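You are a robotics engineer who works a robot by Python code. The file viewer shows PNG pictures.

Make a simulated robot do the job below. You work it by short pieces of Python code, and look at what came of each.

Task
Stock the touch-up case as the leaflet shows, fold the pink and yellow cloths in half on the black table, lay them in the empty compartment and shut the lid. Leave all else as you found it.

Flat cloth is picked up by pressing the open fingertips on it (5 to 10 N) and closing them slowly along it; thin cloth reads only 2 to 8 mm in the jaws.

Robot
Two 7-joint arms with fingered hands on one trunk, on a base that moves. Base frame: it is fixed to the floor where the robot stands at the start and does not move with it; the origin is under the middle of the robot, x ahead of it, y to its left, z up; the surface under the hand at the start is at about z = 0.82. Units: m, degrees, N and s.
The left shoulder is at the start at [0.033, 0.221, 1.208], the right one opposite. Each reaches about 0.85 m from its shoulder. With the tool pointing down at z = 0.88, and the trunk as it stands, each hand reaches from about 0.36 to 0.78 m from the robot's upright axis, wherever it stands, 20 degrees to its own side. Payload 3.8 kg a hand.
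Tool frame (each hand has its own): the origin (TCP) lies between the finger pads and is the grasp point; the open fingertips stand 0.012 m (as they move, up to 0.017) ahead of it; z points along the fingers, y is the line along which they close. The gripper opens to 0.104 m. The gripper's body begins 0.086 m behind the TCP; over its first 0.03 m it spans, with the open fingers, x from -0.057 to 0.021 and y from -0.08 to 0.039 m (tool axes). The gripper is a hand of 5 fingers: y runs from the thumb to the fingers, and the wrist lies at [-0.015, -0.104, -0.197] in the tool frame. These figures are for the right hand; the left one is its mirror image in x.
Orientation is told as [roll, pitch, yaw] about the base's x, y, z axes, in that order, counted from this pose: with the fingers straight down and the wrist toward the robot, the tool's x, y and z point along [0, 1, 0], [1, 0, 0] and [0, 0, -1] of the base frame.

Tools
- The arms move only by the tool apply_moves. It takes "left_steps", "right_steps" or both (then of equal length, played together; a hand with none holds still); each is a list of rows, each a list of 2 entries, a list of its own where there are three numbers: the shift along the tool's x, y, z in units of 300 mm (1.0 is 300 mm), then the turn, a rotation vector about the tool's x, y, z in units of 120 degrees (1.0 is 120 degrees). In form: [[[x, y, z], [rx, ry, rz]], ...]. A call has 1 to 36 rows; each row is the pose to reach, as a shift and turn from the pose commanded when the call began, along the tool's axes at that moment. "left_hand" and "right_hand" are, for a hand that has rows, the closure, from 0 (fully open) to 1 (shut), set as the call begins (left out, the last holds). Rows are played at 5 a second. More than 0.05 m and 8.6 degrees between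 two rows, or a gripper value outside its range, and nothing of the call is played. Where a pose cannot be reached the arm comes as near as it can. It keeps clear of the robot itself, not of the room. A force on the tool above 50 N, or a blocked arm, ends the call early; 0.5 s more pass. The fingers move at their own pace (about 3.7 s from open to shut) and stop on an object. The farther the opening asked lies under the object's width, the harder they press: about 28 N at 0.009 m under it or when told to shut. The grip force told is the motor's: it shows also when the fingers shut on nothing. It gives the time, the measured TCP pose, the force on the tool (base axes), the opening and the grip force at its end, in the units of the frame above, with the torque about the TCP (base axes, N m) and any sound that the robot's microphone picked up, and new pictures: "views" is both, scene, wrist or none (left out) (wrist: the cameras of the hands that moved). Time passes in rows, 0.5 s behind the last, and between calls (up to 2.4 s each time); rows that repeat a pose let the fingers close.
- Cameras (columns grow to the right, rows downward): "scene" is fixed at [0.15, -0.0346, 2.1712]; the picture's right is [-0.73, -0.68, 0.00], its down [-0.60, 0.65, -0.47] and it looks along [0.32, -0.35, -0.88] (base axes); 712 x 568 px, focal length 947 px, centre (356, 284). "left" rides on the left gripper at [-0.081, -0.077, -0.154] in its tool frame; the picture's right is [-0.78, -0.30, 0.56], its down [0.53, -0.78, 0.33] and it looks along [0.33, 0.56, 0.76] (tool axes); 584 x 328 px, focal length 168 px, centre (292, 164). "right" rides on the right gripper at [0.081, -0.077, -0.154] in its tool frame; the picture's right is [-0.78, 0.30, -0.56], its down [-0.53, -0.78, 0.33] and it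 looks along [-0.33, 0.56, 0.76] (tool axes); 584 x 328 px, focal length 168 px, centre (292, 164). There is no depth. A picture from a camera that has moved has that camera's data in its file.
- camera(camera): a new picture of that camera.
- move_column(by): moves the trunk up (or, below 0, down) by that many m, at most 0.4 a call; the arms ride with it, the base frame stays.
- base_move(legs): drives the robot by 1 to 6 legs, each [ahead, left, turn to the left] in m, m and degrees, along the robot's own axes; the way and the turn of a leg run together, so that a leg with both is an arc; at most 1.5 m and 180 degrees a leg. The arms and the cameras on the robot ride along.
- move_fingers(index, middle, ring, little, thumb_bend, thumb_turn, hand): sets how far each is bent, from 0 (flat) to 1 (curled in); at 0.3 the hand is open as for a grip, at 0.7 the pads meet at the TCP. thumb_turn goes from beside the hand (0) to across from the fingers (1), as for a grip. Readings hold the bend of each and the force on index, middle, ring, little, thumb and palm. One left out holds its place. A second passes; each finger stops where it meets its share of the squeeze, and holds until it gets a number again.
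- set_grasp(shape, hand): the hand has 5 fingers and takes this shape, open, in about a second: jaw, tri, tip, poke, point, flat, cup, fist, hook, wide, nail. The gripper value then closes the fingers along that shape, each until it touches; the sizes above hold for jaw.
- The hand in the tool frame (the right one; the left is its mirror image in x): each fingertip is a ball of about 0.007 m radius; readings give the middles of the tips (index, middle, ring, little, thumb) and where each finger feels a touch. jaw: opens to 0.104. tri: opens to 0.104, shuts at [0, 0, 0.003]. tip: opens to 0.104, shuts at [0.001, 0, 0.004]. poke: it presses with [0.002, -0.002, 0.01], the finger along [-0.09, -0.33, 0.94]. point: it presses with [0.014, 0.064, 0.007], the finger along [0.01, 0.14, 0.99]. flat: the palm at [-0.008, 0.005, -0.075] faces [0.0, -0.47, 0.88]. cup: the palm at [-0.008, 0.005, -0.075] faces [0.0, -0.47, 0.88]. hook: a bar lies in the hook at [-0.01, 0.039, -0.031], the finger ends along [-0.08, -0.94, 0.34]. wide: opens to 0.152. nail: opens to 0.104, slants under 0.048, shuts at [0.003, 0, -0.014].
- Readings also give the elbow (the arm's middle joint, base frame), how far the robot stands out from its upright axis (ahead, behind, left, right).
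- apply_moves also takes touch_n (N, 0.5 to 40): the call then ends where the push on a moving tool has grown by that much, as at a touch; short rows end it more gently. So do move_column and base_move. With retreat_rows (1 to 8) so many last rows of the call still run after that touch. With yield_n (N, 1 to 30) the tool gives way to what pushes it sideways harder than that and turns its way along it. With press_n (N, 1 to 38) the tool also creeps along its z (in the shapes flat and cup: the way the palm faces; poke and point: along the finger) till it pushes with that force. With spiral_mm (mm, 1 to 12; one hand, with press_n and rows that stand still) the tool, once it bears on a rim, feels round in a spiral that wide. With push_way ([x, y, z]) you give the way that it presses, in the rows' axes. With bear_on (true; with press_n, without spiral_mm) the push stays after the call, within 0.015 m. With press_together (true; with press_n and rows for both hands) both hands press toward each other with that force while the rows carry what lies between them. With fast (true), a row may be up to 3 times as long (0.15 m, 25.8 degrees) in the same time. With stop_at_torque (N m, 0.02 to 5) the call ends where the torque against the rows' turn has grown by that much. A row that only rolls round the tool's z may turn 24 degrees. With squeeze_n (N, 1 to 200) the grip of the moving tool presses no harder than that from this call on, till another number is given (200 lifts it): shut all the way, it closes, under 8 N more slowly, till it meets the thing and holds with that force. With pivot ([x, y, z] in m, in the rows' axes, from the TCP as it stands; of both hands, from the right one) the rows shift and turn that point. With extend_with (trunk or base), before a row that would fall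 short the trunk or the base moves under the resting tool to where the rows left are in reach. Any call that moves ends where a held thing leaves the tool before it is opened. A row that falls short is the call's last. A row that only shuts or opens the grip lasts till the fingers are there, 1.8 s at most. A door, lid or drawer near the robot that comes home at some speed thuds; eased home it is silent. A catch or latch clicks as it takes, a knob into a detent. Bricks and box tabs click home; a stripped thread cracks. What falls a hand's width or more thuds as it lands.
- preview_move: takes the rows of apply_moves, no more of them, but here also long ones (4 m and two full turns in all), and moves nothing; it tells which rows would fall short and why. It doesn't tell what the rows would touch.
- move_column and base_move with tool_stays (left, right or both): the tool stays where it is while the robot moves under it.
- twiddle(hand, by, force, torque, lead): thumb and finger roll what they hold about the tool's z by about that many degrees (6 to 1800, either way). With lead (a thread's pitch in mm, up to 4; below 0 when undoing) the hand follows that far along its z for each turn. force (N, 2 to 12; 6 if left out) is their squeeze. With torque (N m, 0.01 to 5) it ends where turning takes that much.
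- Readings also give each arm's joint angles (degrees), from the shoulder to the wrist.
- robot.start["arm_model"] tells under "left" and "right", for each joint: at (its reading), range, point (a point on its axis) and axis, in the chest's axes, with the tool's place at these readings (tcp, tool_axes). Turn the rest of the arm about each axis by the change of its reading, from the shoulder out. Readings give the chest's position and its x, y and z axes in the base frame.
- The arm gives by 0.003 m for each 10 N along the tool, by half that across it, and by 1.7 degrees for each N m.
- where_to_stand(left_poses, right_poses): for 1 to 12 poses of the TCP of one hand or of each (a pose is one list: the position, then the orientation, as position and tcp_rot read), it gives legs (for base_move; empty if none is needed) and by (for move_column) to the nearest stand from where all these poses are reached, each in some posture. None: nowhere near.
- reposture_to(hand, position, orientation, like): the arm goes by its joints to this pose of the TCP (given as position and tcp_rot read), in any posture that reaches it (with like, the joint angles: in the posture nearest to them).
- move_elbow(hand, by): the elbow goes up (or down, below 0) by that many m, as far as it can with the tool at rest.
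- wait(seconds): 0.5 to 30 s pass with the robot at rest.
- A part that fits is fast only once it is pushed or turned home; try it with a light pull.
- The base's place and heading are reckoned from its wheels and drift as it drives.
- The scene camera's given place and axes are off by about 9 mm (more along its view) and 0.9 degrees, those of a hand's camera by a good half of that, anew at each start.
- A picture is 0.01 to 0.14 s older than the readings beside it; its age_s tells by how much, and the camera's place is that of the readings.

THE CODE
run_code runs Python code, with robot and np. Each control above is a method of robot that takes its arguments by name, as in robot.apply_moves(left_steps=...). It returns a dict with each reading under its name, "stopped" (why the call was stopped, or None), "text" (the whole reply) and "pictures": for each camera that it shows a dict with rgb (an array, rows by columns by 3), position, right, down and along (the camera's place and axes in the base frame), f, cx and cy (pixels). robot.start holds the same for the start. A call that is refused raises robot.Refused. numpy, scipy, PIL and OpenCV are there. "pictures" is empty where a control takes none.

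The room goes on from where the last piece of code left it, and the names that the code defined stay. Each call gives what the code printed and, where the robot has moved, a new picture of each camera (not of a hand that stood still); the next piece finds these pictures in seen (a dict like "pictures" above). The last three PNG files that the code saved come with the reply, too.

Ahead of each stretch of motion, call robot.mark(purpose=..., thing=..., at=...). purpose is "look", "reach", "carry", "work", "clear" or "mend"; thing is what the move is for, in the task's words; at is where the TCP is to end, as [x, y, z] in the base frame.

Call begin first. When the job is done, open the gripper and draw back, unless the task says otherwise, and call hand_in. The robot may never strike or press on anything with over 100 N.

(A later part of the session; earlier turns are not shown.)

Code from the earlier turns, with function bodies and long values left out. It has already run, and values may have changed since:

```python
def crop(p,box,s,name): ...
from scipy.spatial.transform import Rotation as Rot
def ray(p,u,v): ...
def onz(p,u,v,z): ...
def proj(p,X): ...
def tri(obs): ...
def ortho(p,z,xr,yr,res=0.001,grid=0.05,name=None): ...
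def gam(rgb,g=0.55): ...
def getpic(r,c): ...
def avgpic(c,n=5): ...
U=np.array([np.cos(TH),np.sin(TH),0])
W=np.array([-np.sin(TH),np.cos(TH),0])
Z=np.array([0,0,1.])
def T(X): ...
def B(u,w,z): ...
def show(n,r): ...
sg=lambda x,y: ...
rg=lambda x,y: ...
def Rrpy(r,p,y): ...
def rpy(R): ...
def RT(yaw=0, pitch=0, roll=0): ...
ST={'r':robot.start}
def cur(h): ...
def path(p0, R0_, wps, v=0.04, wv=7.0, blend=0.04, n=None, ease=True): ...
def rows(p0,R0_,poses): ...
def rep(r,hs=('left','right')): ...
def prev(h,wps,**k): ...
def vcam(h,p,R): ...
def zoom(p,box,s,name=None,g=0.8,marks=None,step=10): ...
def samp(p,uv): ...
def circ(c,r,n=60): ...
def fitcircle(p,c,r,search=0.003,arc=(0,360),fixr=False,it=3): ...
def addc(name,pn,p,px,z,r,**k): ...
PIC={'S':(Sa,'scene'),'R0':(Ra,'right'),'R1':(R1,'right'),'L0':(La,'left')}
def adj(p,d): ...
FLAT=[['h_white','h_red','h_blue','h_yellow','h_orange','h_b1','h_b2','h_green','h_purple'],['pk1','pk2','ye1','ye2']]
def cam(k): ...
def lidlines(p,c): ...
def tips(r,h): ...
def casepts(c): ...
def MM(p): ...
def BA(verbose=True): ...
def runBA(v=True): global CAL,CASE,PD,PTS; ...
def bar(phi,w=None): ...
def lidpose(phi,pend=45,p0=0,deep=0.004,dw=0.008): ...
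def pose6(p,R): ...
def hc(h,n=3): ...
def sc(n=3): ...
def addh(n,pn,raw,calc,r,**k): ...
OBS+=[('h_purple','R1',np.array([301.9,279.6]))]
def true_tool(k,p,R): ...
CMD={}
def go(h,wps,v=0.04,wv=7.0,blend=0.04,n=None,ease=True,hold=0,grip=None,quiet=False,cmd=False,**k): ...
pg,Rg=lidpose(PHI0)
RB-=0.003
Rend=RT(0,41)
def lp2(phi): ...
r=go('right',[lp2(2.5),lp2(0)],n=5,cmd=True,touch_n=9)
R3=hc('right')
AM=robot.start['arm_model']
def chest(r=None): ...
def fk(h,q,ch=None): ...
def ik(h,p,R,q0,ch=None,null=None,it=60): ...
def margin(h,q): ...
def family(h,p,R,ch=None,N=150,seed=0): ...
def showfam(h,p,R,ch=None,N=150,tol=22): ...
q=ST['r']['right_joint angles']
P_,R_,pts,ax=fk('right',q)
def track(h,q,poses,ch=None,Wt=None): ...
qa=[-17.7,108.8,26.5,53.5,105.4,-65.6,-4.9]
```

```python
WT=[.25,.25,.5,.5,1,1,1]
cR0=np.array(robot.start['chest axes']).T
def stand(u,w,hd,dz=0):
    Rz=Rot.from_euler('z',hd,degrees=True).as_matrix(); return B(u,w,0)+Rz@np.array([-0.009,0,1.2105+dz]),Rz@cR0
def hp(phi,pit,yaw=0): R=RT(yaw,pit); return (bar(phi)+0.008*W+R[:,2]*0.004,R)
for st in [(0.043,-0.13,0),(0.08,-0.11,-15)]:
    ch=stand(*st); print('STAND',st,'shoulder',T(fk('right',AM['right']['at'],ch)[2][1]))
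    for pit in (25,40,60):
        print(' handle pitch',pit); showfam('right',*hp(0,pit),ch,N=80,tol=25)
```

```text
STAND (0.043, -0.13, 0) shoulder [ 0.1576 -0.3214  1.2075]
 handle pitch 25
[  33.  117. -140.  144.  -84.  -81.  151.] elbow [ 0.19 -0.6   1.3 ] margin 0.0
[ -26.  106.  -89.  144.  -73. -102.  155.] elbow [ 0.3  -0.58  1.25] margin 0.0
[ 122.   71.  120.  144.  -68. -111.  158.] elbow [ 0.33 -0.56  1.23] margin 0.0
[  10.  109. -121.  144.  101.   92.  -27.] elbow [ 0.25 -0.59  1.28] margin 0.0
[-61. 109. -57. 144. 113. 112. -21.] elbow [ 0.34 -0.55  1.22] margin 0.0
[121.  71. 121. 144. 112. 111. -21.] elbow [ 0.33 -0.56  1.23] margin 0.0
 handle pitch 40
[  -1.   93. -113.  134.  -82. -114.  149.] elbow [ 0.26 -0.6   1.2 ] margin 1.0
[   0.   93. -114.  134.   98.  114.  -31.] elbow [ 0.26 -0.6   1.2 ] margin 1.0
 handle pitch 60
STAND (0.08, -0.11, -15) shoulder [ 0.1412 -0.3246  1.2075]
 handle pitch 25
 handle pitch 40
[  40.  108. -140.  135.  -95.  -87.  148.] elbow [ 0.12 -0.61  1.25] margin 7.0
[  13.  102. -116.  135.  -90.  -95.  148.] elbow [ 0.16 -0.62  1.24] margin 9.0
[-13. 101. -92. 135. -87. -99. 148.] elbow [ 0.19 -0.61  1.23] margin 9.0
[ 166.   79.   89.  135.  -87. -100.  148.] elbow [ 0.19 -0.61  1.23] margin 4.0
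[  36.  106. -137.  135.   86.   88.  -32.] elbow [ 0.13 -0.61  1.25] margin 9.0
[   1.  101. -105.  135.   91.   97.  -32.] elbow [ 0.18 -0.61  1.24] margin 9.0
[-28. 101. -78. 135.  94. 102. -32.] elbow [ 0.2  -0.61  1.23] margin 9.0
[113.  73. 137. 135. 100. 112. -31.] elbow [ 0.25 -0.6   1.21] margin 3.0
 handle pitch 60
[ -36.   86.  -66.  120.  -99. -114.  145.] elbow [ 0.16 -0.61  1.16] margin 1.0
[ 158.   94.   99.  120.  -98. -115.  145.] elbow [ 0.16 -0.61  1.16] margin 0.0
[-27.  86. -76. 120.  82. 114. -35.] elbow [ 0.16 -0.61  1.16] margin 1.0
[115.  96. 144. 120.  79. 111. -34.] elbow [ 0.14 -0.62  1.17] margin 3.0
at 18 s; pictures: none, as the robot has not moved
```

```python
def arc(ps,po,n=30): return [hp(f,ps+(po-ps)*f/100.4) for f in np.linspace(0,100.4,n)]
for st in [(0,0,0,0),(0,0,0,0.1),(0,0,0,0.16),(-0.04,-0.04,0,0.08),(-0.05,-0.08,0,0.08),(-0.05,-0.08,0,0.15),(-0.02,-0.08,-15,0.08)]:
    ch=stand(*st); print('STAND',st)
    A=arc(35,15); f=family('right',*A[0],ch,N=50); f=[q for q in f if q[5]<0 or abs(q[5])<45]
    f.sort(key=lambda q:-min(margin('right',q).min(),110-abs(q[5])))
    for q in f[:2]:
        o=track('right',q,A,ch,WT); Q=np.array([a for a,e in o])
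        print('  start',q.round(0),'elb',T(fk('right',q,ch)[2][3]).round(2),'end',Q[-1].round(0),'minmargin',min(margin('right',a).min() for a in Q).round(0),'max|q6|',np.abs(Q[:,5]).max().round(0),'err',round(max(e for a,e in o),4))
```

```text
STAND (0, 0, 0, 0)
  start [-57. -17.  66. 121. 125. -42. -87.] elb [-0.14 -0.23  1.06] end [-66.  88.  94.  74.  80. -60.   3.] minmargin 0.0 max|q6| 63.0 err 0.0
  start [-62. -15.  62. 121. 131. -39. -91.] elb [-0.14 -0.25  1.08] end [-66.  88.  94.  74.  80. -60.   3.] minmargin 0.0 max|q6| 63.0 err 0.0
STAND (0, 0, 0, 0.1)
  start [ 14. -12. 123. 104.  70. -98. -94.] elb [ 0.13 -0.14  1.02] end [ 36.  43.  40.  79.  30. -81. -21.] minmargin 10.0 max|q6| 105.0 err 0.0
  start [-35. -20.  74. 104. 111. -55. -95.] elb [-0.07 -0.19  1.08] end [-33.  80.  51.  79.  75. -50.   5.] minmargin 3.0 max|q6| 65.0 err 0.0001
STAND (0, 0, 0, 0.16)
  start [   8.  -13.  117.   91.   75.  -90. -103.] elb [ 0.1  -0.15  1.08] end [ 34.  35.  46.  79.  25. -77. -28.] minmargin 7.0 max|q6| 96.0 err 0.0
  start [   5.  -14.  114.   91.   78.  -87. -102.] elb [ 0.09 -0.15  1.08] end [ 31.  37.  44.  79.  28. -76. -25.] minmargin 6.0 max|q6| 94.0 err 0.0
STAND (-0.04, -0.04, 0, 0.08)
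  start [-45. -18.  58. 114. -65.  39.  87.] elb [-0.14 -0.25  1.09] end [  39.   52.   21.   73. -142.   74.  172.] minmargin 0.0 max|q6| 89.0 err 0.0001
  start [  38.   99. -135.  114.  -73.  -88.  167.] elb [ 0.16 -0.51  1.29] end [ 72.  88. -58.  73.  78. -47.  11.] minmargin 0.0 max|q6| 88.0 err 0.023
STAND (-0.05, -0.08, 0, 0.08)
  start [  17.   96. -113.  119.  -68.  -90.  161.] elb [ 0.17 -0.55  1.29] end [ 45.  79. -23.  76.  65. -54.  15.] minmargin 0.0 max|q6| 90.0 err 0.0178
  start [ -2.  95. -94. 119. -67. -92. 162.] elb [ 0.18 -0.54  1.28] end [ 38.  74. -10.  76.  60. -59.  12.] minmargin 0.0 max|q6| 92.0 err 0.0178
STAND (-0.05, -0.08, 0, 0.15)
  start [ -50.   -9.   40.  105.  144.  -27. -124.] elb [-0.15 -0.33  1.17] end [-30. 101.  20.  76.  81. -29.  27.] minmargin 1.0 max|q6| 57.0 err 0.0002
  start [-41.  80. -51. 105. -71. -85. 161.] elb [ 0.14 -0.55  1.29] end [-27. 129. -16.  76. -20.   5. 163.] minmargin 0.0 max|q6| 94.0 err 0.0003
STAND (-0.02, -0.08, -15, 0.08)
  start [  36.   96. -117.  122.  -75.  -72.  152.] elb [ 0.07 -0.59  1.29] end [-37. 145.   1.  71. -17.  14. 166.] minmargin 0.0 max|q6| 72.0 err 0.0133
  start [-24.  96. -60. 122. -72. -78. 154.] elb [ 0.1  -0.58  1.29] end [-37. 145.   1.  71. -17.  14. 166.] minmargin 0.0 max|q6| 79.0 err 0.0134
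at 18 s; pictures: none, as the robot has not moved
```

```python
ZT=0.8145
def handpts(h,half):
    S=[]
    def cap(a,b,r,n=4): S.extend([(*(np.array(a)+(np.array(b)-np.array(a))*t),r) for t in np.linspace(0,1,n)])
    y=half+0.007
    for x,zt in((0.006,0.004),(-0.011,0.003),(-0.028,0.0),(-0.043,-0.013)):
        mid=(x,0.024+0.66*y,zt-0.022); cap((x,y,zt),mid,0.0075,3); cap(mid,(x,0.027,-0.062),0.009,3)
    cap((0,-y,0.003),(0,-0.018-0.68*y,-0.028),0.009,3); cap((0,-0.018-0.68*y,-0.028),(0.003,-0.03,-0.085),0.016,3)
    for x in(0.003,-0.017,-0.038): cap((x,0.018,-0.072),(x*0.7-0.005,-0.045,-0.118),0.02,4)
    cap((-0.015,-0.065,-0.145),(-0.015,-0.08,-0.165),0.04,2); S.append((-0.015,-0.104,-0.197,0.052))
    cap((0.02,-0.075,-0.15),(0.085,-0.085,-0.165),0.009,3); S.append((0.086,-0.085,-0.166,0.024))
    S=np.array(S)
    if h=='left': S[:,0]*=-1
    return S
def boxd(X,c,hs,R=None):
    d=X-np.array(c); d=d if R is None else d@R; q=np.abs(d)-np.array(hs); return np.linalg.norm(np.maximum(q,0),axis=1)+np.minimum(q.max(1),0)
def aab(u0,u1,w0,w1,z0,z1): return lambda X:boxd(X,[(u0+u1)/2,(w0+w1)/2,(z0+z1)/2],[(u1-u0)/2,(w1-w0)/2,(z1-z0)/2])
def cyl(u,w,r,z1,z0=0.8):
    def f(X):
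        q=np.stack([np.hypot(X[:,0]-u,X[:,1]-w)-r,np.abs(X[:,2]-(z0+z1)/2)-(z1-z0)/2],1); return np.linalg.norm(np.maximum(q,0),axis=1)+np.minimum(q.max(1),0)
    return f
def slab(o,e1,e2,a,b,w0,w1):
    R=np.array([e1,[0,1,0],e2]).T; c=np.array(o)+np.array(e1)*(a[0]+a[1])/2+np.array(e2)*(b[0]+b[1])/2; c[1]=(w0+w1)/2
    return lambda X:boxd(X,c,[(a[1]-a[0])/2,(w1-w0)/2,(b[1]-b[0])/2],R)
ITEMS=dict(yellow=(0.7635,-0.288,0.029,0.860),green=(0.783,-0.398,0.025,0.872),blue=(0.708,-0.511,0.018,0.862),purple=(0.845,-0.571,0.015,0.893),d2=(0.841,-0.282,0.011,0.875),
           orange=(0.6217,-0.1886,0.021,0.894),d1=(0.622,-0.10,0.011,0.875),white=(0.612,-0.032,0.018,0.86),red=(0.636,0.113,0.018,0.861))
def env(lid=0,skip=()):
    E=dict(table=aab(0.283,0.9,-0.645,1.0,0.78,ZT),wall=aab(0.883,1.2,-2,2,0,2.5),shelf=aab(0.684,0.89,-0.219,0.25,0.9,0.913),
      leg=aab(0.69,0.715,-0.205,-0.18,0.8,0.9),leaflet=slab([0.682,0,0.915],[0.54,0,0.842],[0.842,0,-0.54],(0,0.30),(0,0.02),-0.199,0.228))
    a=np.radians(lid); e1=[-np.cos(a),0,np.sin(a)];e2=[np.sin(a),0,np.cos(a)];o=[0.6117,0,0.8505]
    if lid<80: E['lid']=slab(o,e1,e2,(0,0.3123),(0,0.0636),-0.637,-0.283)
    else:
        E['lidtop']=slab(o,e1,e2,(0,0.3123),(0.055,0.0636),-0.637,-0.283);E['lidL']=slab(o,e1,e2,(0,0.3123),(0,0.0636),-0.292,-0.283);E['lidR']=slab(o,e1,e2,(0,0.3123),(0,0.0636),-0.637,-0.628)
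        E['lidF']=slab(o,e1,e2,(0.304,0.3123),(0,0.0636),-0.637,-0.283);E['lidB']=slab(o,e1,e2,(0,0.008),(0,0.0636),-0.637,-0.283)
    E['handle']=slab(o,e1,e2,(0.337,0.347),(0.026,0.036),-0.515,-0.405)
    E.update(cF=aab(0.2994,0.308,-0.637,-0.283,0.8,0.8505),cB=aab(0.603,0.6117,-0.637,-0.283,0.8,0.8505),cL=aab(0.2994,0.6117,-0.292,-0.283,0.8,0.8505),cR=aab(0.2994,0.6117,-0.637,-0.628,0.8,0.8505),
       div=aab(0.2994,0.6117,-0.473,-0.465,0.8,0.8505),foam=aab(0.3,0.61,-0.63,-0.47,0.8,0.837),floor=aab(0.3,0.61,-0.63,-0.29,0.8,0.8225))
    for k,v in ITEMS.items(): E[k]=cyl(*v)
    return {k:v for k,v in E.items() if k not in skip}
TM=np.array([U,W,Z])
def clear(h,poses,half,E,qs=None,ch=None,top=5):
    S=handpts(h,half); best={}
    for i,(p,R) in enumerate(poses):
        X=p+S[:,:3]@R.T; rr=S[:,3]
        if qs is not None:
            pts=fk(h,qs[i],ch)[2]; A=[pts[3]+(pts[5]-pts[3])*t for t in np.linspace(0,1,7)]+[pts[1]+(pts[3]-pts[1])*t for t in (0.5,0.75)]
            X=np.vstack([X,A]); rr=np.concatenate([rr,[0.065,0.045,0.04,0.035,0.033,0.033,0.035,0.04,0.04]])
        X=X@TM.T
        for k,f in E.items():
            d=f(X)-rr; j=d.argmin()
            if k not in best or d[j]<best[k][0]: best[k]=(round(float(d[j]),3),i,int(j))
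    return sorted(best.items(),key=lambda a:a[1][0])[:top]
p0,R0_=cur('right'); pr=p0-0.006*U-R0_[:,2]*0.035; pr2=pr+0.05*Z+0.0*U
out=[(p0-0.005*U,R0_),(pr,R0_),(pr2,RT(0,30))]
ps=path(p0,R0_,out,v=0.015); o=track('right',ST['r']['right_joint angles'],ps,Wt=WT); q1=o[-1][0]; print(q1.round(0),T(pr2),clear('right',ps[3:],0.011,env(0),[a for a,e in o][3:]))
prev('right',out,v=0.015)
tgt=(B(0.55,-0.2,1.02),RT(-30,0,30))
K=showfam('right',*tgt,N=100)
for q2 in K:
    if q2[5]<0 and fk('right',q2)[2][3][2]>1.08:
        qs=[q1+(q2-q1)*t for t in np.linspace(0,1,20)]; ps=[fk('right',q)[:2] for q in qs]
        print(q2.round(0),np.abs(q2-q1).max().round(0),clear('right',ps,0.03,env(0),qs,top=3),'maxdev',T(np.array([p for p,R in ps]))[[5,10,15]].round(2).tolist())
pl=(np.array([0.45,0.30,1.10]),Rrpy(0,0,-10)); ps=path(*cur('left'),[pl],n=14); o=track('left',ST['r']['left_joint angles'],ps,Wt=WT); print('left',o[-1],T(fk('left',o[-1][0])[2][3]))
```

```text
[  11.   -3.  126.  132.   75. -115.  -60.] [ 0.2505 -0.4516  0.9628] [('handle', (0.016, 0, 24)), ('lid', (0.022, 0, 0)), ('cF', (0.065, 0, 24)), ('div', (0.066, 0, 24)), ('foam', (0.077, 0, 24))]
9 rows: every row is in reach
right fingertips at the last pose, as now bent (base frame): [[0.058, -0.51, 0.962], [0.051, -0.526, 0.963], [0.044, -0.542, 0.965], [0.034, -0.553, 0.976], [0.046, -0.513, 0.958]]
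[ 162.  129. -146.  136.   39.  -81.   78.] elbow [ 0.17 -0.43  1.04] margin 1.0
[ 139.  115. -131.  136.   45.  -69.   91.] elbow [ 0.17 -0.47  1.12] margin 8.0
[ 117.  110. -114.  136.   47.  -63.   98.] elbow [ 0.17 -0.48  1.17] margin 8.0
[ 84. 108. -85. 135.  48. -56. 106.] elbow [ 0.18 -0.48  1.22] margin 9.0
[ 13. 133. -33. 135.  39. -29. 145.] elbow [ 0.2 -0.4  1.4] margin 9.0
[ -4.  34.  30. 135.  30. -91.  64.] elbow [ 0.18 -0.36  0.97] margin 9.0
[  13.    8.   33.  135.   12. -101.   38.] elbow [ 0.2  -0.22  0.93] margin 9.0
[-26.  57.  38. 135.  41. -76.  84.] elbow [ 0.17 -0.45  1.07] margin 9.0
[  27.  -12.   40.  135.   -5. -102.   15.] elbow [ 0.22 -0.1   0.95] margin 9.0
[-58.  69.  62. 136.  46. -64.  97.] elbow [ 0.17 -0.48  1.16] margin 8.0
[141. -22. 133. 136. -49. -49. -69.] elbow [ 0.27 -0.03  1.39] margin 1.0
[  76.  108.  -78.  135. -132.   54.  -72.] elbow [ 0.18 -0.48  1.23] margin 9.0
[  44.  114.  -52.  136. -132.   46.  -63.] elbow [ 0.18 -0.46  1.29] margin 8.0
[  12.  134.  -32.  135. -142.   29.  -33.] elbow [ 0.21 -0.39  1.4 ] margin 9.0
[   5.   20.   31.  136. -159.   97. -130.] elbow [ 0.19 -0.28  0.94] margin 5.0
[ -11.   43.   32.  136. -145.   85. -108.] elbow [ 0.17 -0.4   1.01] margin 8.0
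[ -55.   69.   59.  136. -134.   65.  -84.] elbow [ 0.17 -0.47  1.15] margin 8.0
[152. -11. 140. 136. 133.  39.  98.] elbow [ 0.27 -0.09  1.44] margin 7.0
[ 13. 133. -33. 135.  39. -29. 145.] 205.0 [('lid', (0.04, 5, 49)), ('handle', (0.054, 5, 49)), ('cF', (0.079, 3, 49))] maxdev [[0.47, -0.41, 1.24], [0.55, -0.16, 1.33], [0.57, -0.05, 1.16]]
[ 84. 108. -85. 135.  48. -56. 106.] 211.0 [('lid', (-0.001, 4, 49)), ('cF', (0.054, 3, 49)), ('cL', (0.054, 3, 49))] maxdev [[0.49, -0.32, 1.25], [0.51, -0.09, 1.35], [0.55, -0.06, 1.19]]
[ 117.  110. -114.  136.   47.  -63.   98.] 239.0 [('lid', (0.005, 4, 49)), ('cF', (0.054, 3, 49)), ('cL', (0.054, 3, 49))] maxdev [[0.5, -0.29, 1.29], [0.48, -0.06, 1.38], [0.56, -0.09, 1.21]]
[ 139.  115. -131.  136.   45.  -69.   91.] 257.0 [('lid', (0.005, 3, 49)), ('cF', (0.058, 3, 49)), ('cL', (0.058, 3, 49))] maxdev [[0.49, -0.27, 1.31], [0.47, -0.06, 1.4], [0.57, -0.15, 1.23]]
[-58.  69.  62. 136.  46. -64.  97.] 157.0 [('lid', (0.058, 0, 0)), ('handle', (0.062, 0, 24)), ('cF', (0.112, 0, 24))] maxdev [[0.32, -0.51, 1.09], [0.44, -0.46, 1.16], [0.54, -0.32, 1.13]]
[141. -22. 133. 136. -49. -49. -69.] 130.0 [('lid', (-0.045, 11, 27)), ('handle', (0.003, 3, 24)), ('cL', (0.005, 12, 24))] maxdev [[0.34, -0.45, 0.89], [0.44, -0.37, 0.86], [0.52, -0.25, 0.92]]
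left (array([  87.47641881,   85.62910185,  -66.18077542,  123.58262093,
        -98.97430173,   71.52000644, -150.31311349]), np.float64(0.00011875613181763089)) [-0.1212  0.5021  1.2131]
at 18 s; pictures: scene
```

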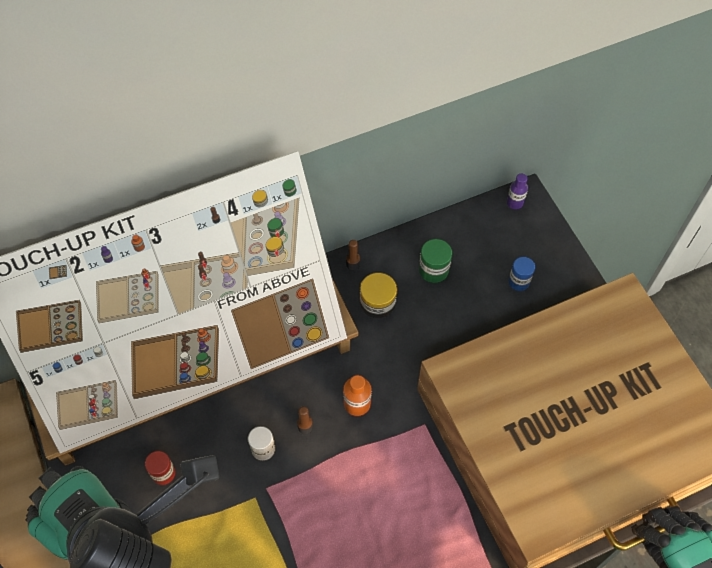

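```python
def go2(L,Rr,lg=None,rg_=None,quiet=False,cmd=False,**k):
    a={}
    assert len(L)==len(Rr)
    a['left_steps']=rows(*(CMD['left'] if cmd else cur('left')),L); a['right_steps']=rows(*(CMD['right'] if cmd else cur('right')),Rr)
    if lg is not None: a['left_hand']=lg
    if rg_ is not None: a['right_hand']=rg_
    r=robot.apply_moves(**a,**k); ST['r']=r
    CMD['left']=L[-1] if not r['stopped'] else cur('left'); CMD['right']=Rr[-1] if not r['stopped'] else cur('right')
    if not quiet: rep(r)
    return r
p0,R0_=cur('right')
Rr=[(p0,R0_),(p0-0.001*U,R0_),(p0-0.003*U,R0_),(p0-0.005*U,R0_)]+path(p0-0.005*U,R0_,[(pr,R0_),(pr2,RT(0,30))],n=10,blend=0.015)
pl=(np.array([0.48,0.29,1.10]),Rrpy(0,0,0))
L=path(*cur('left'),[pl],n=14)
print(robot.preview_move(left_steps=rows(*cur('left'),L),right_steps=rows(*cur('right'),Rr))['text'])
robot.mark(purpose='clear',thing='the lid handle',at=pr2.tolist())
r=go2(L,Rr,rg_=0.76)
```

```text
every row is in reach
left fingertips at the last pose, as now bent (base frame): [[0.537, 0.285, 1.098], [0.538, 0.302, 1.097], [0.539, 0.319, 1.101], [0.536, 0.334, 1.12], [0.42, 0.29, 1.098]]
right fingertips at the last pose, as now bent (base frame): [[0.058, -0.51, 0.962], [0.051, -0.526, 0.963], [0.044, -0.542, 0.965], [0.034, -0.553, 0.976], [0.046, -0.513, 0.958]]
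t 21.5 stopped: None
left T [0.3274 0.4546 1.1004] rpy [0.1, 0.1, -0.2] F [-0.2, 0.3, 0.0] w 0.1035 g 0.1 elbow [-0.0801  0.5091  1.2089] q [88.2, 77.4, -66.9, 119.9, -107.5, 77.7, -137.7] ff [0.0, 0.1, 0.1, 0.0, 0.1, 0.0]
right T [ 0.2494 -0.4534  0.9639] rpy [1.3, -30.2, -23.8] F [-0.7, 0.0, 0.4] w 0.0267 g 0.2 elbow [ 0.1313 -0.1963  0.9139] q [10.2, -2.6, 125.9, 131.1, 75.5, -115.1, -58.6] ff [0.1, 0.1, 0.1, 0.1, 0.0, 0.0]
    left joints allow a turn about the tool's z of: [20.0, -320.0]
    right joints allow a turn about the tool's z of: [30.0, -160.0]
    robot x, y, heading: [0.0027, 0.0004, -0.1]
    chest position: [-0.0062, -0.0002, 1.2102]
at 21 s; pictures: scene, right, left
```

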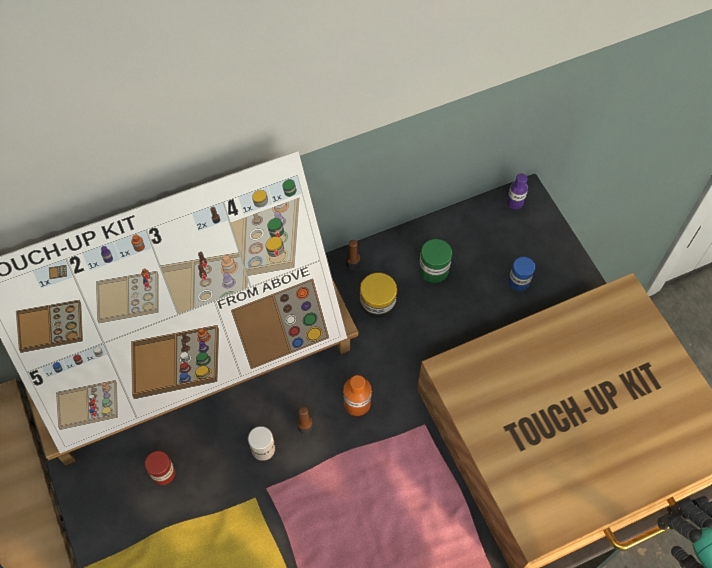

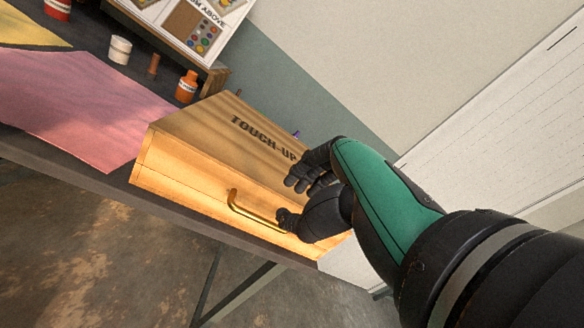

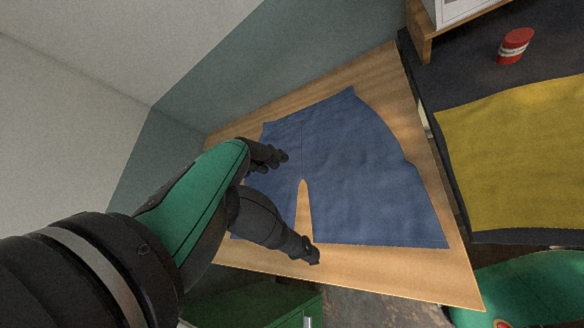

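```python
S4=avgpic('scene',8);R4=avgpic('right',5);L4=avgpic('left',5)
zoom(S4,(335,165,545,320),7,'a.png',g=0.65)
zoom(R4,(30,0,240,120),7,'b.png',g=0.65)
zoom(L4,(150,150,584,328),3.5,'c.png',g=0.55,step=20)
```

```text
at 21 s; pictures: a.png, b.png, c.png
```

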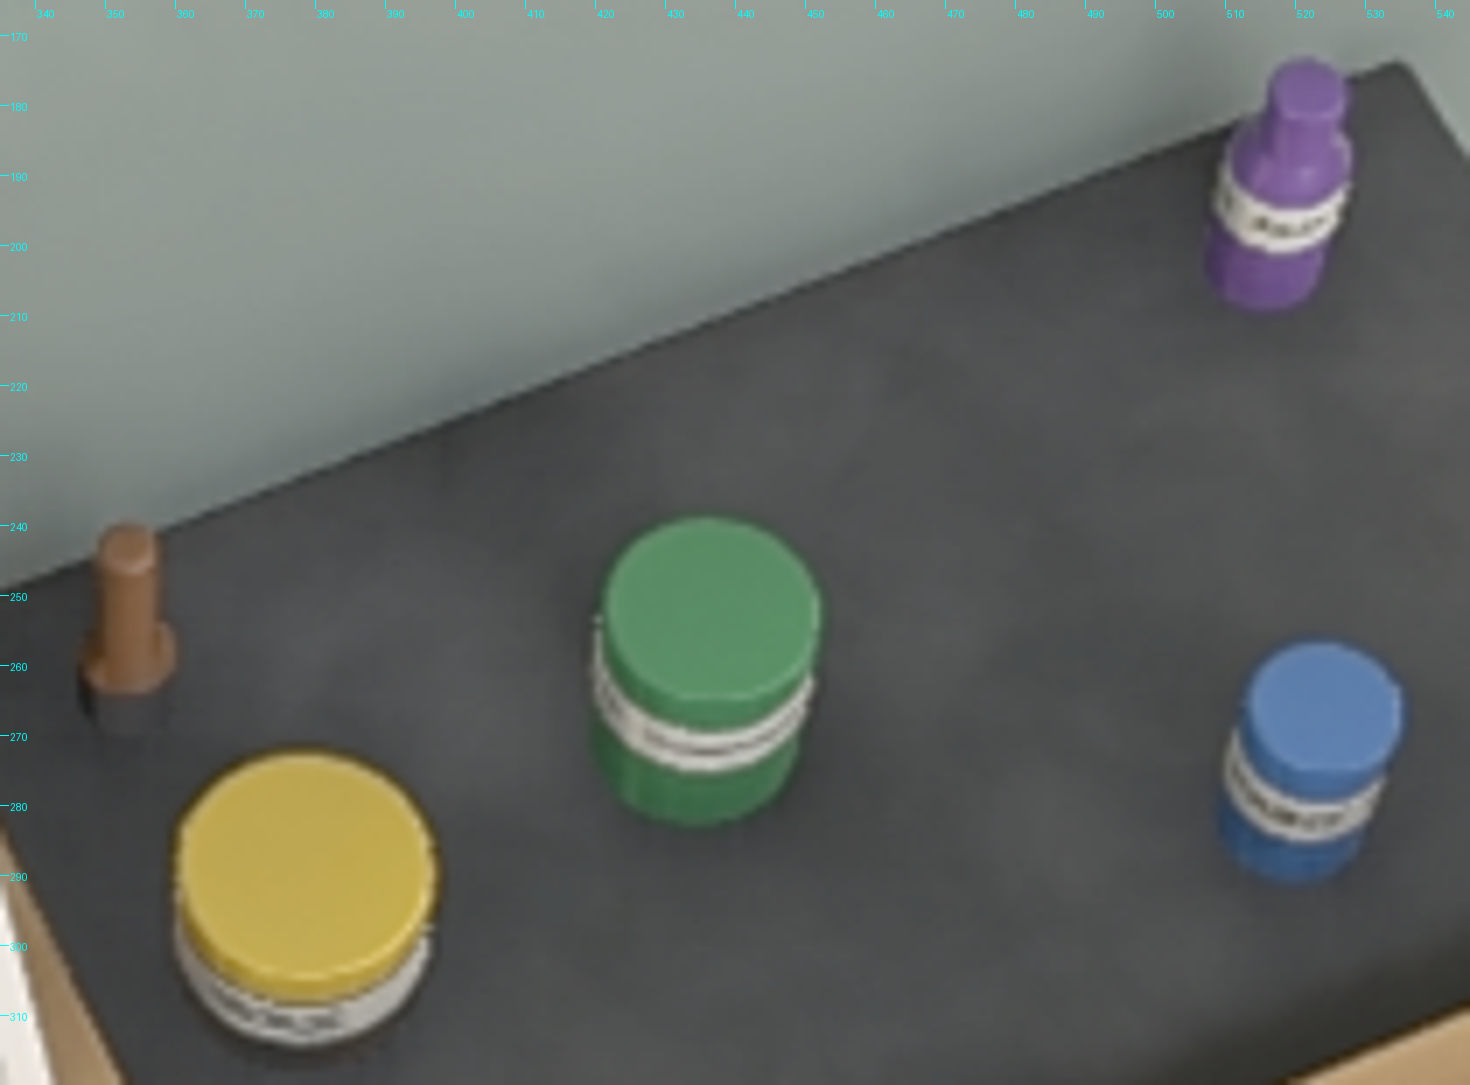

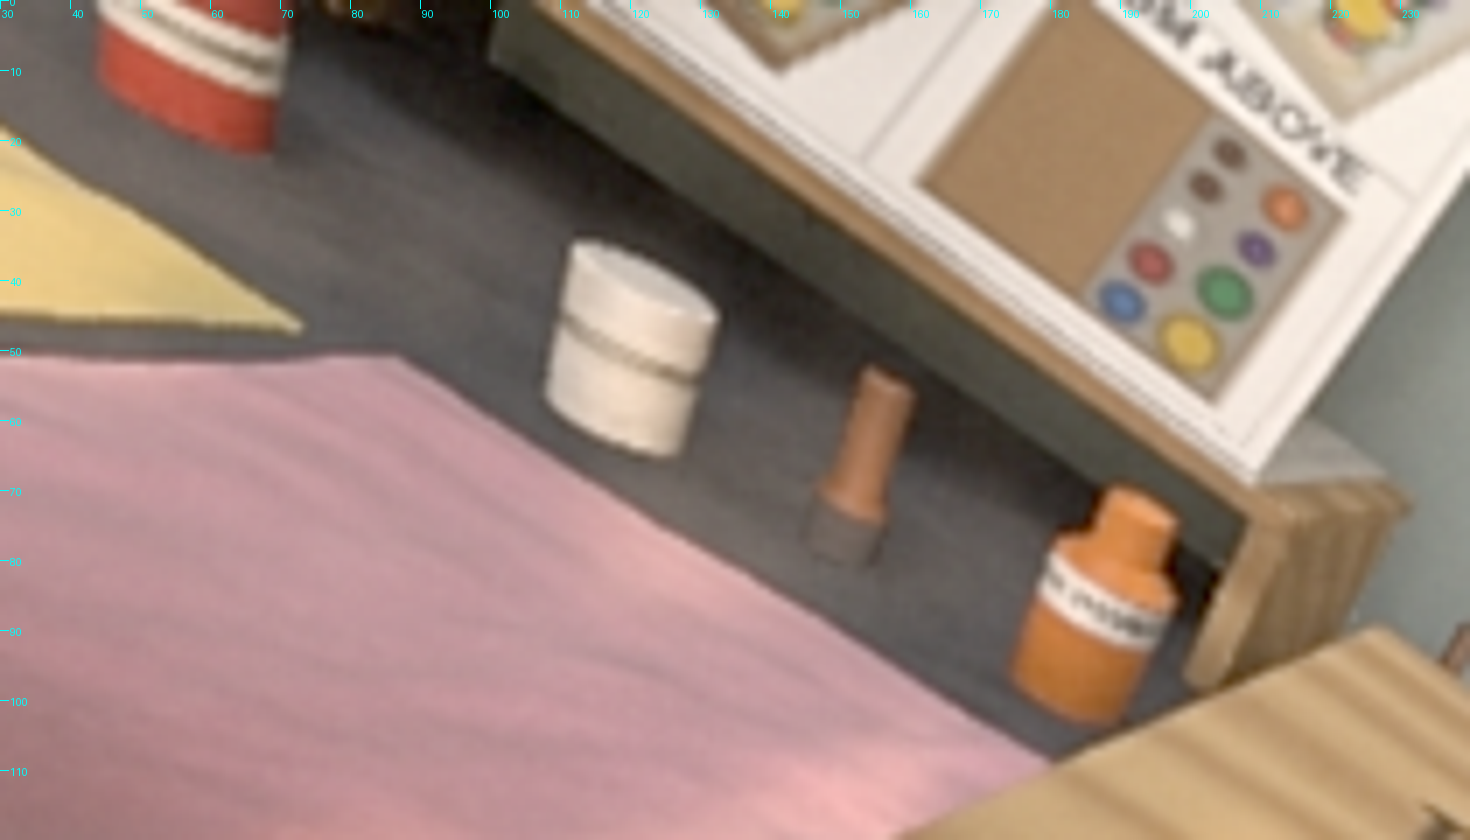

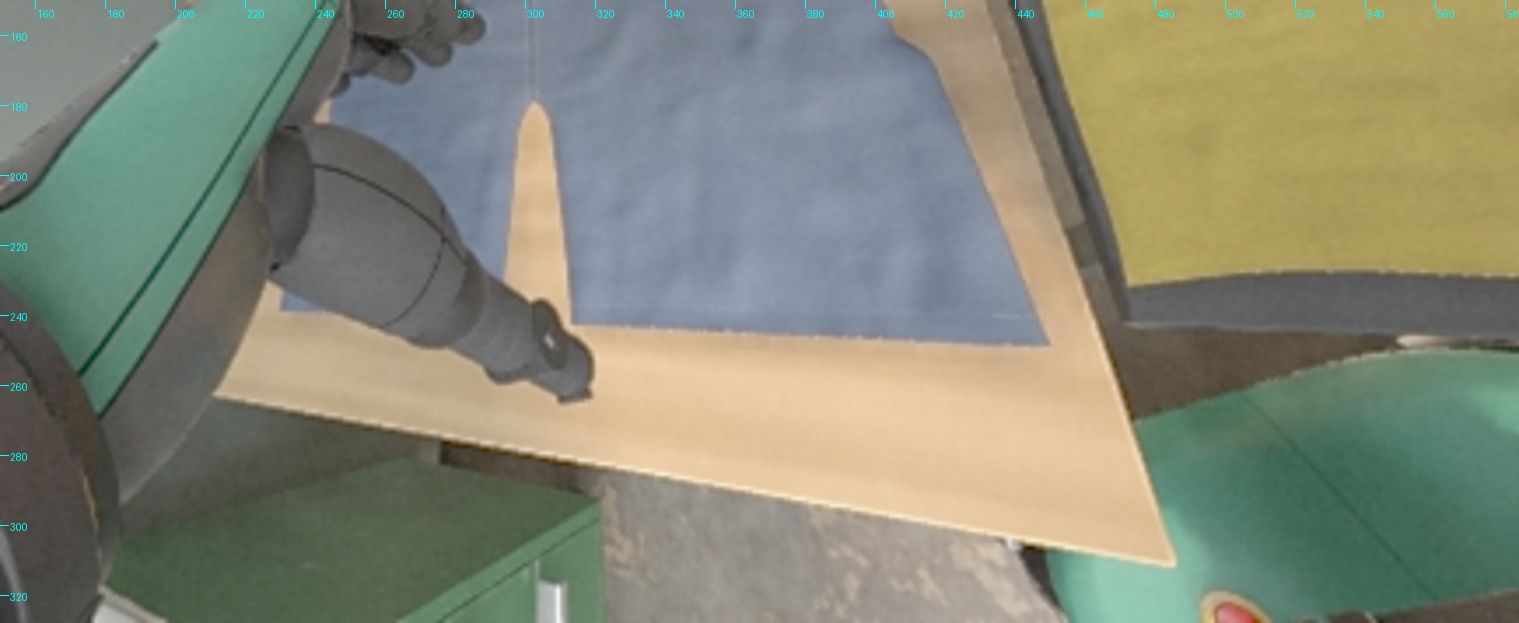

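```python
PIC['R4']=(R4,'right');PIC['L4']=(L4,'left')
def add(pn,**k):
    for n,v in k.items():
        OBS[:]=[o for o in OBS if not(o[0]==n and o[1]==pn)]+[(n,pn,np.array(v,float))]
add('S',green=(436.7,251.9),blue=(524,265.9),purple=(521.7,177.7),d2=(353.3,242.8),d1=(304.2,409.8))
add('R1',green=(218.8,225.3),blue=(263.4,230),purple=(264.3,182.6),d2=(160.3,224.8))
add('R4',white=(122.2,40.3),orange=(193.3,72.4),d1=(157.2,54.6),pk1=(86.7,50.9),ye1=(73.4,46.6),lf_br=(209.6,68.7),sh_br=(211.5,71.6))
OBS[:]=[o for o in OBS if not(o[0]=='sh_br' and o[1]=='R4')]
add('R0',d1=(219.8,139.3)); add('L0',d1=(495.3,141.3))
add('L4',ye2=(434.3,112.6),red=(518.5,37.3),lf_bl=(437,30),ye3=(471.8,231.5)); add('L0',ye3=(333.5,297.3))
runBA()
```

```text
res ye1 R4 [-0.1 -1. ]
  tip R1 [-0.4  1. ]
  tip R1 [-0.9  0.6]
  tip R1 [-0.4  0.6]
  tip R1 [ 0.7 -0.9]
  tip L0 [0.5 0.1]
  tip L0 [-0.4 -0.5]
  tip L0 [-0.2  0.1]
  tip L0 [-0.5 -0.5]
  stip R0 [ 0.2 -0.1]
  stip R1 [-1.  -1.6]
  stip R2 [ 0.4 -1.3]
scene [-5.  -2.1 12.7] [-0.2   0.23 -0.39]
right [ 2.1 -4.8 -4.8] [-0.16 -0.03  0.43]
left [ 0.3 -3.  -0.3] [0.17 0.38 0.22]
R0 [ 0.1 -0.   0.9] [-0.17  0.18  0.07]
R1 [-0.8  0.8 -2.9] [ 0.11 -0.19  0.11]
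L0 [ 2.5  0.7 -0.1] [-0.01  0.26  0.12]
R2 [ 1.  -1.4 -0.5] [0.06 0.04 0.16]
R4 [0.3 1.3 0.2] [-0.16 -0.03 -0.04]
L4 [-0.1  0.8 -1.4] [-0.05  0.1  -0.01]
S [0. 0. 0.] [0. 0. 0.]
[ 6.1140e-01  8.5310e-01 -4.5890e-01  1.7590e-01  3.1080e-01  6.3400e-02
  1.7533e+00 -6.0000e-04  5.0400e-02  2.9500e-02  3.0900e-02] [ 1.00458079e+02 -3.35583712e-02]
blue [ 0.7063 -0.5116  0.866 ]
d1 [ 0.6184 -0.1033  0.8834]
d2 [ 0.8411 -0.2803  0.8856]
green [ 0.7814 -0.3959  0.8715]
h_b1 [ 0.571  -0.5007  0.8395]
h_b2 [ 0.5187 -0.5008  0.8395]
h_blue [ 0.3405 -0.5012  0.8395]
h_green [ 0.4283 -0.5775  0.8395]
h_orange [ 0.562  -0.5771  0.8396]
h_purple [ 0.4967 -0.5771  0.8396]
h_red [ 0.401  -0.501   0.8395]
h_white [ 0.4615 -0.5009  0.8394]
h_yellow [ 0.3506 -0.5778  0.8395]
hb1 [ 0.6111 -0.3371  0.8539]
hb2 [ 0.6104 -0.5811  0.8544]
lf_bl [0.683  0.2242 0.9177]
lf_br [ 0.6823 -0.1993  0.917 ]
orange [ 0.6216 -0.1887  0.8974]
pk1 [ 0.5547 -0.0152  0.8184]
pk2 [ 0.5497 -0.2669  0.8181]
purple [ 0.8443 -0.5794  0.8838]
red [0.6373 0.1118 0.8615]
sh_br [ 0.6857 -0.2185  0.9138]
white [ 0.6119 -0.0327  0.8641]
ye1 [0.5483 0.0027 0.8177]
ye2 [0.5535 0.2527 0.8183]
ye3 [0.299  0.2599 0.8107]
yellow [ 0.7631 -0.2876  0.8618]
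hl [ 0.6115 -0.2829  0.8531]
hr [ 0.6113 -0.6348  0.8531]
tfl [ 0.6679 -0.283   1.1587]
tfr [ 0.6677 -0.6348  1.1587]
tbl [ 0.7302 -0.283   1.1472]
tbr [ 0.73   -0.6349  1.1472]
fl [ 0.6983 -0.4085  1.1531]
fr [ 0.6982 -0.5094  1.1531]
barm [ 0.7036 -0.4589  1.1821]
cfl [ 0.3087 -0.2908  0.8531]
bl [ 0.6738 -0.283   0.8416]
at 21 s; pictures: none, as the robot has not moved
```

```python
FLAT[1].append('ye3'); CAL,PD,CASE,PTS=BA(False); print({k:T(PTS[k]).tolist() for k in ('pk1','blue','green','purple','d1','d2','yellow','white','red','orange','h_b1')},CASE.round(4))
ZT=0.8165
PROF=dict(yellow=[(0,0.0275),(0.032,0.0275),(0.044,0.0285)],green=[(0,0.0235),(0.042,0.0235),(0.054,0.024)],blue=[(0,0.0165),(0.037,0.0165),(0.047,0.017)],
 white=[(0,0.0165),(0.037,0.0165),(0.047,0.017)],red=[(0,0.0165),(0.037,0.0165),(0.047,0.017)],purple=[(0,0.0135),(0.046,0.0135),(0.07,0.0085)],orange=[(0,0.0195),(0.054,0.0195),(0.08,0.0105)],
 d1=[(0,0.0105),(0.018,0.0105),(0.066,0.0065)],d2=[(0,0.0105),(0.018,0.0105),(0.066,0.0065)])
HT={k:v[-1][0] for k,v in PROF.items()}
def outl(p,n,base,ax=Z): return [proj(p,circ(np.array(base)+ax*h,r)) for h,r in PROF[n]]
POS={}
s=cam('S')
for n in PROF:
    uv=[o[2] for o in OBS if o[0]==n and o[1]=='S'][0]; POS[n]=onz(s,*uv,ZT+HT[n])-Z*HT[n]; print(n,T(POS[n]),T(PTS[n]-POS[n]))
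m=sum([outl(s,n,POS[n]) for n in PROF],[])
zoom(S4,(335,165,545,320),7,'a.png',g=0.65,marks=m); zoom(S4,(130,365,390,495),6,'b.png',g=0.65,marks=m)
p=cam('R4'); zoom(R4,(30,0,240,120),7,'c.png',g=0.65,marks=sum([outl(p,n,POS[n]) for n in ('white','red','d1','orange')],[]))
```

```text
{'pk1': [0.5544, -0.0148, 0.8177], 'blue': [0.7062, -0.5117, 0.8654], 'green': [0.7814, -0.3959, 0.8709], 'purple': [0.8443, -0.5796, 0.8832], 'd1': [0.6182, -0.103, 0.8828], 'd2': [0.8412, -0.2801, 0.8851], 'yellow': [0.7631, -0.2875, 0.8612], 'white': [0.6117, -0.0323, 0.8635], 'red': [0.6371, 0.1124, 0.8609], 'orange': [0.6213, -0.1885, 0.8968], 'h_b1': [0.5708, -0.5008, 0.8389]} [ 6.1120e-01  8.5250e-01 -4.5900e-01  1.7620e-01  3.1120e-01  6.3400e-02
  1.7536e+00 -5.0000e-04  5.0500e-02  2.9500e-02  3.1000e-02]
yellow [ 0.7634 -0.2875  0.8165] [-0.0003  0.      0.0447]
green [ 0.7815 -0.3959  0.8165] [-0.0001  0.0001  0.0544]
blue [ 0.707  -0.5126  0.8165] [-0.0008  0.0009  0.0489]
white [ 0.6113 -0.0322  0.8165] [ 0.0004 -0.0001  0.047 ]
red [0.6365 0.1117 0.8165] [0.0007 0.0007 0.0444]
purple [ 0.8428 -0.5784  0.8165] [ 0.0016 -0.0012  0.0667]
orange [ 0.6211 -0.1883  0.8165] [ 0.0002 -0.0002  0.0803]
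d1 [ 0.6187 -0.1038  0.8165] [-0.0006  0.0008  0.0663]
d2 [ 0.843  -0.2797  0.8165] [-0.0018 -0.0004  0.0686]
at 21 s; pictures: a.png, b.png, c.png
```

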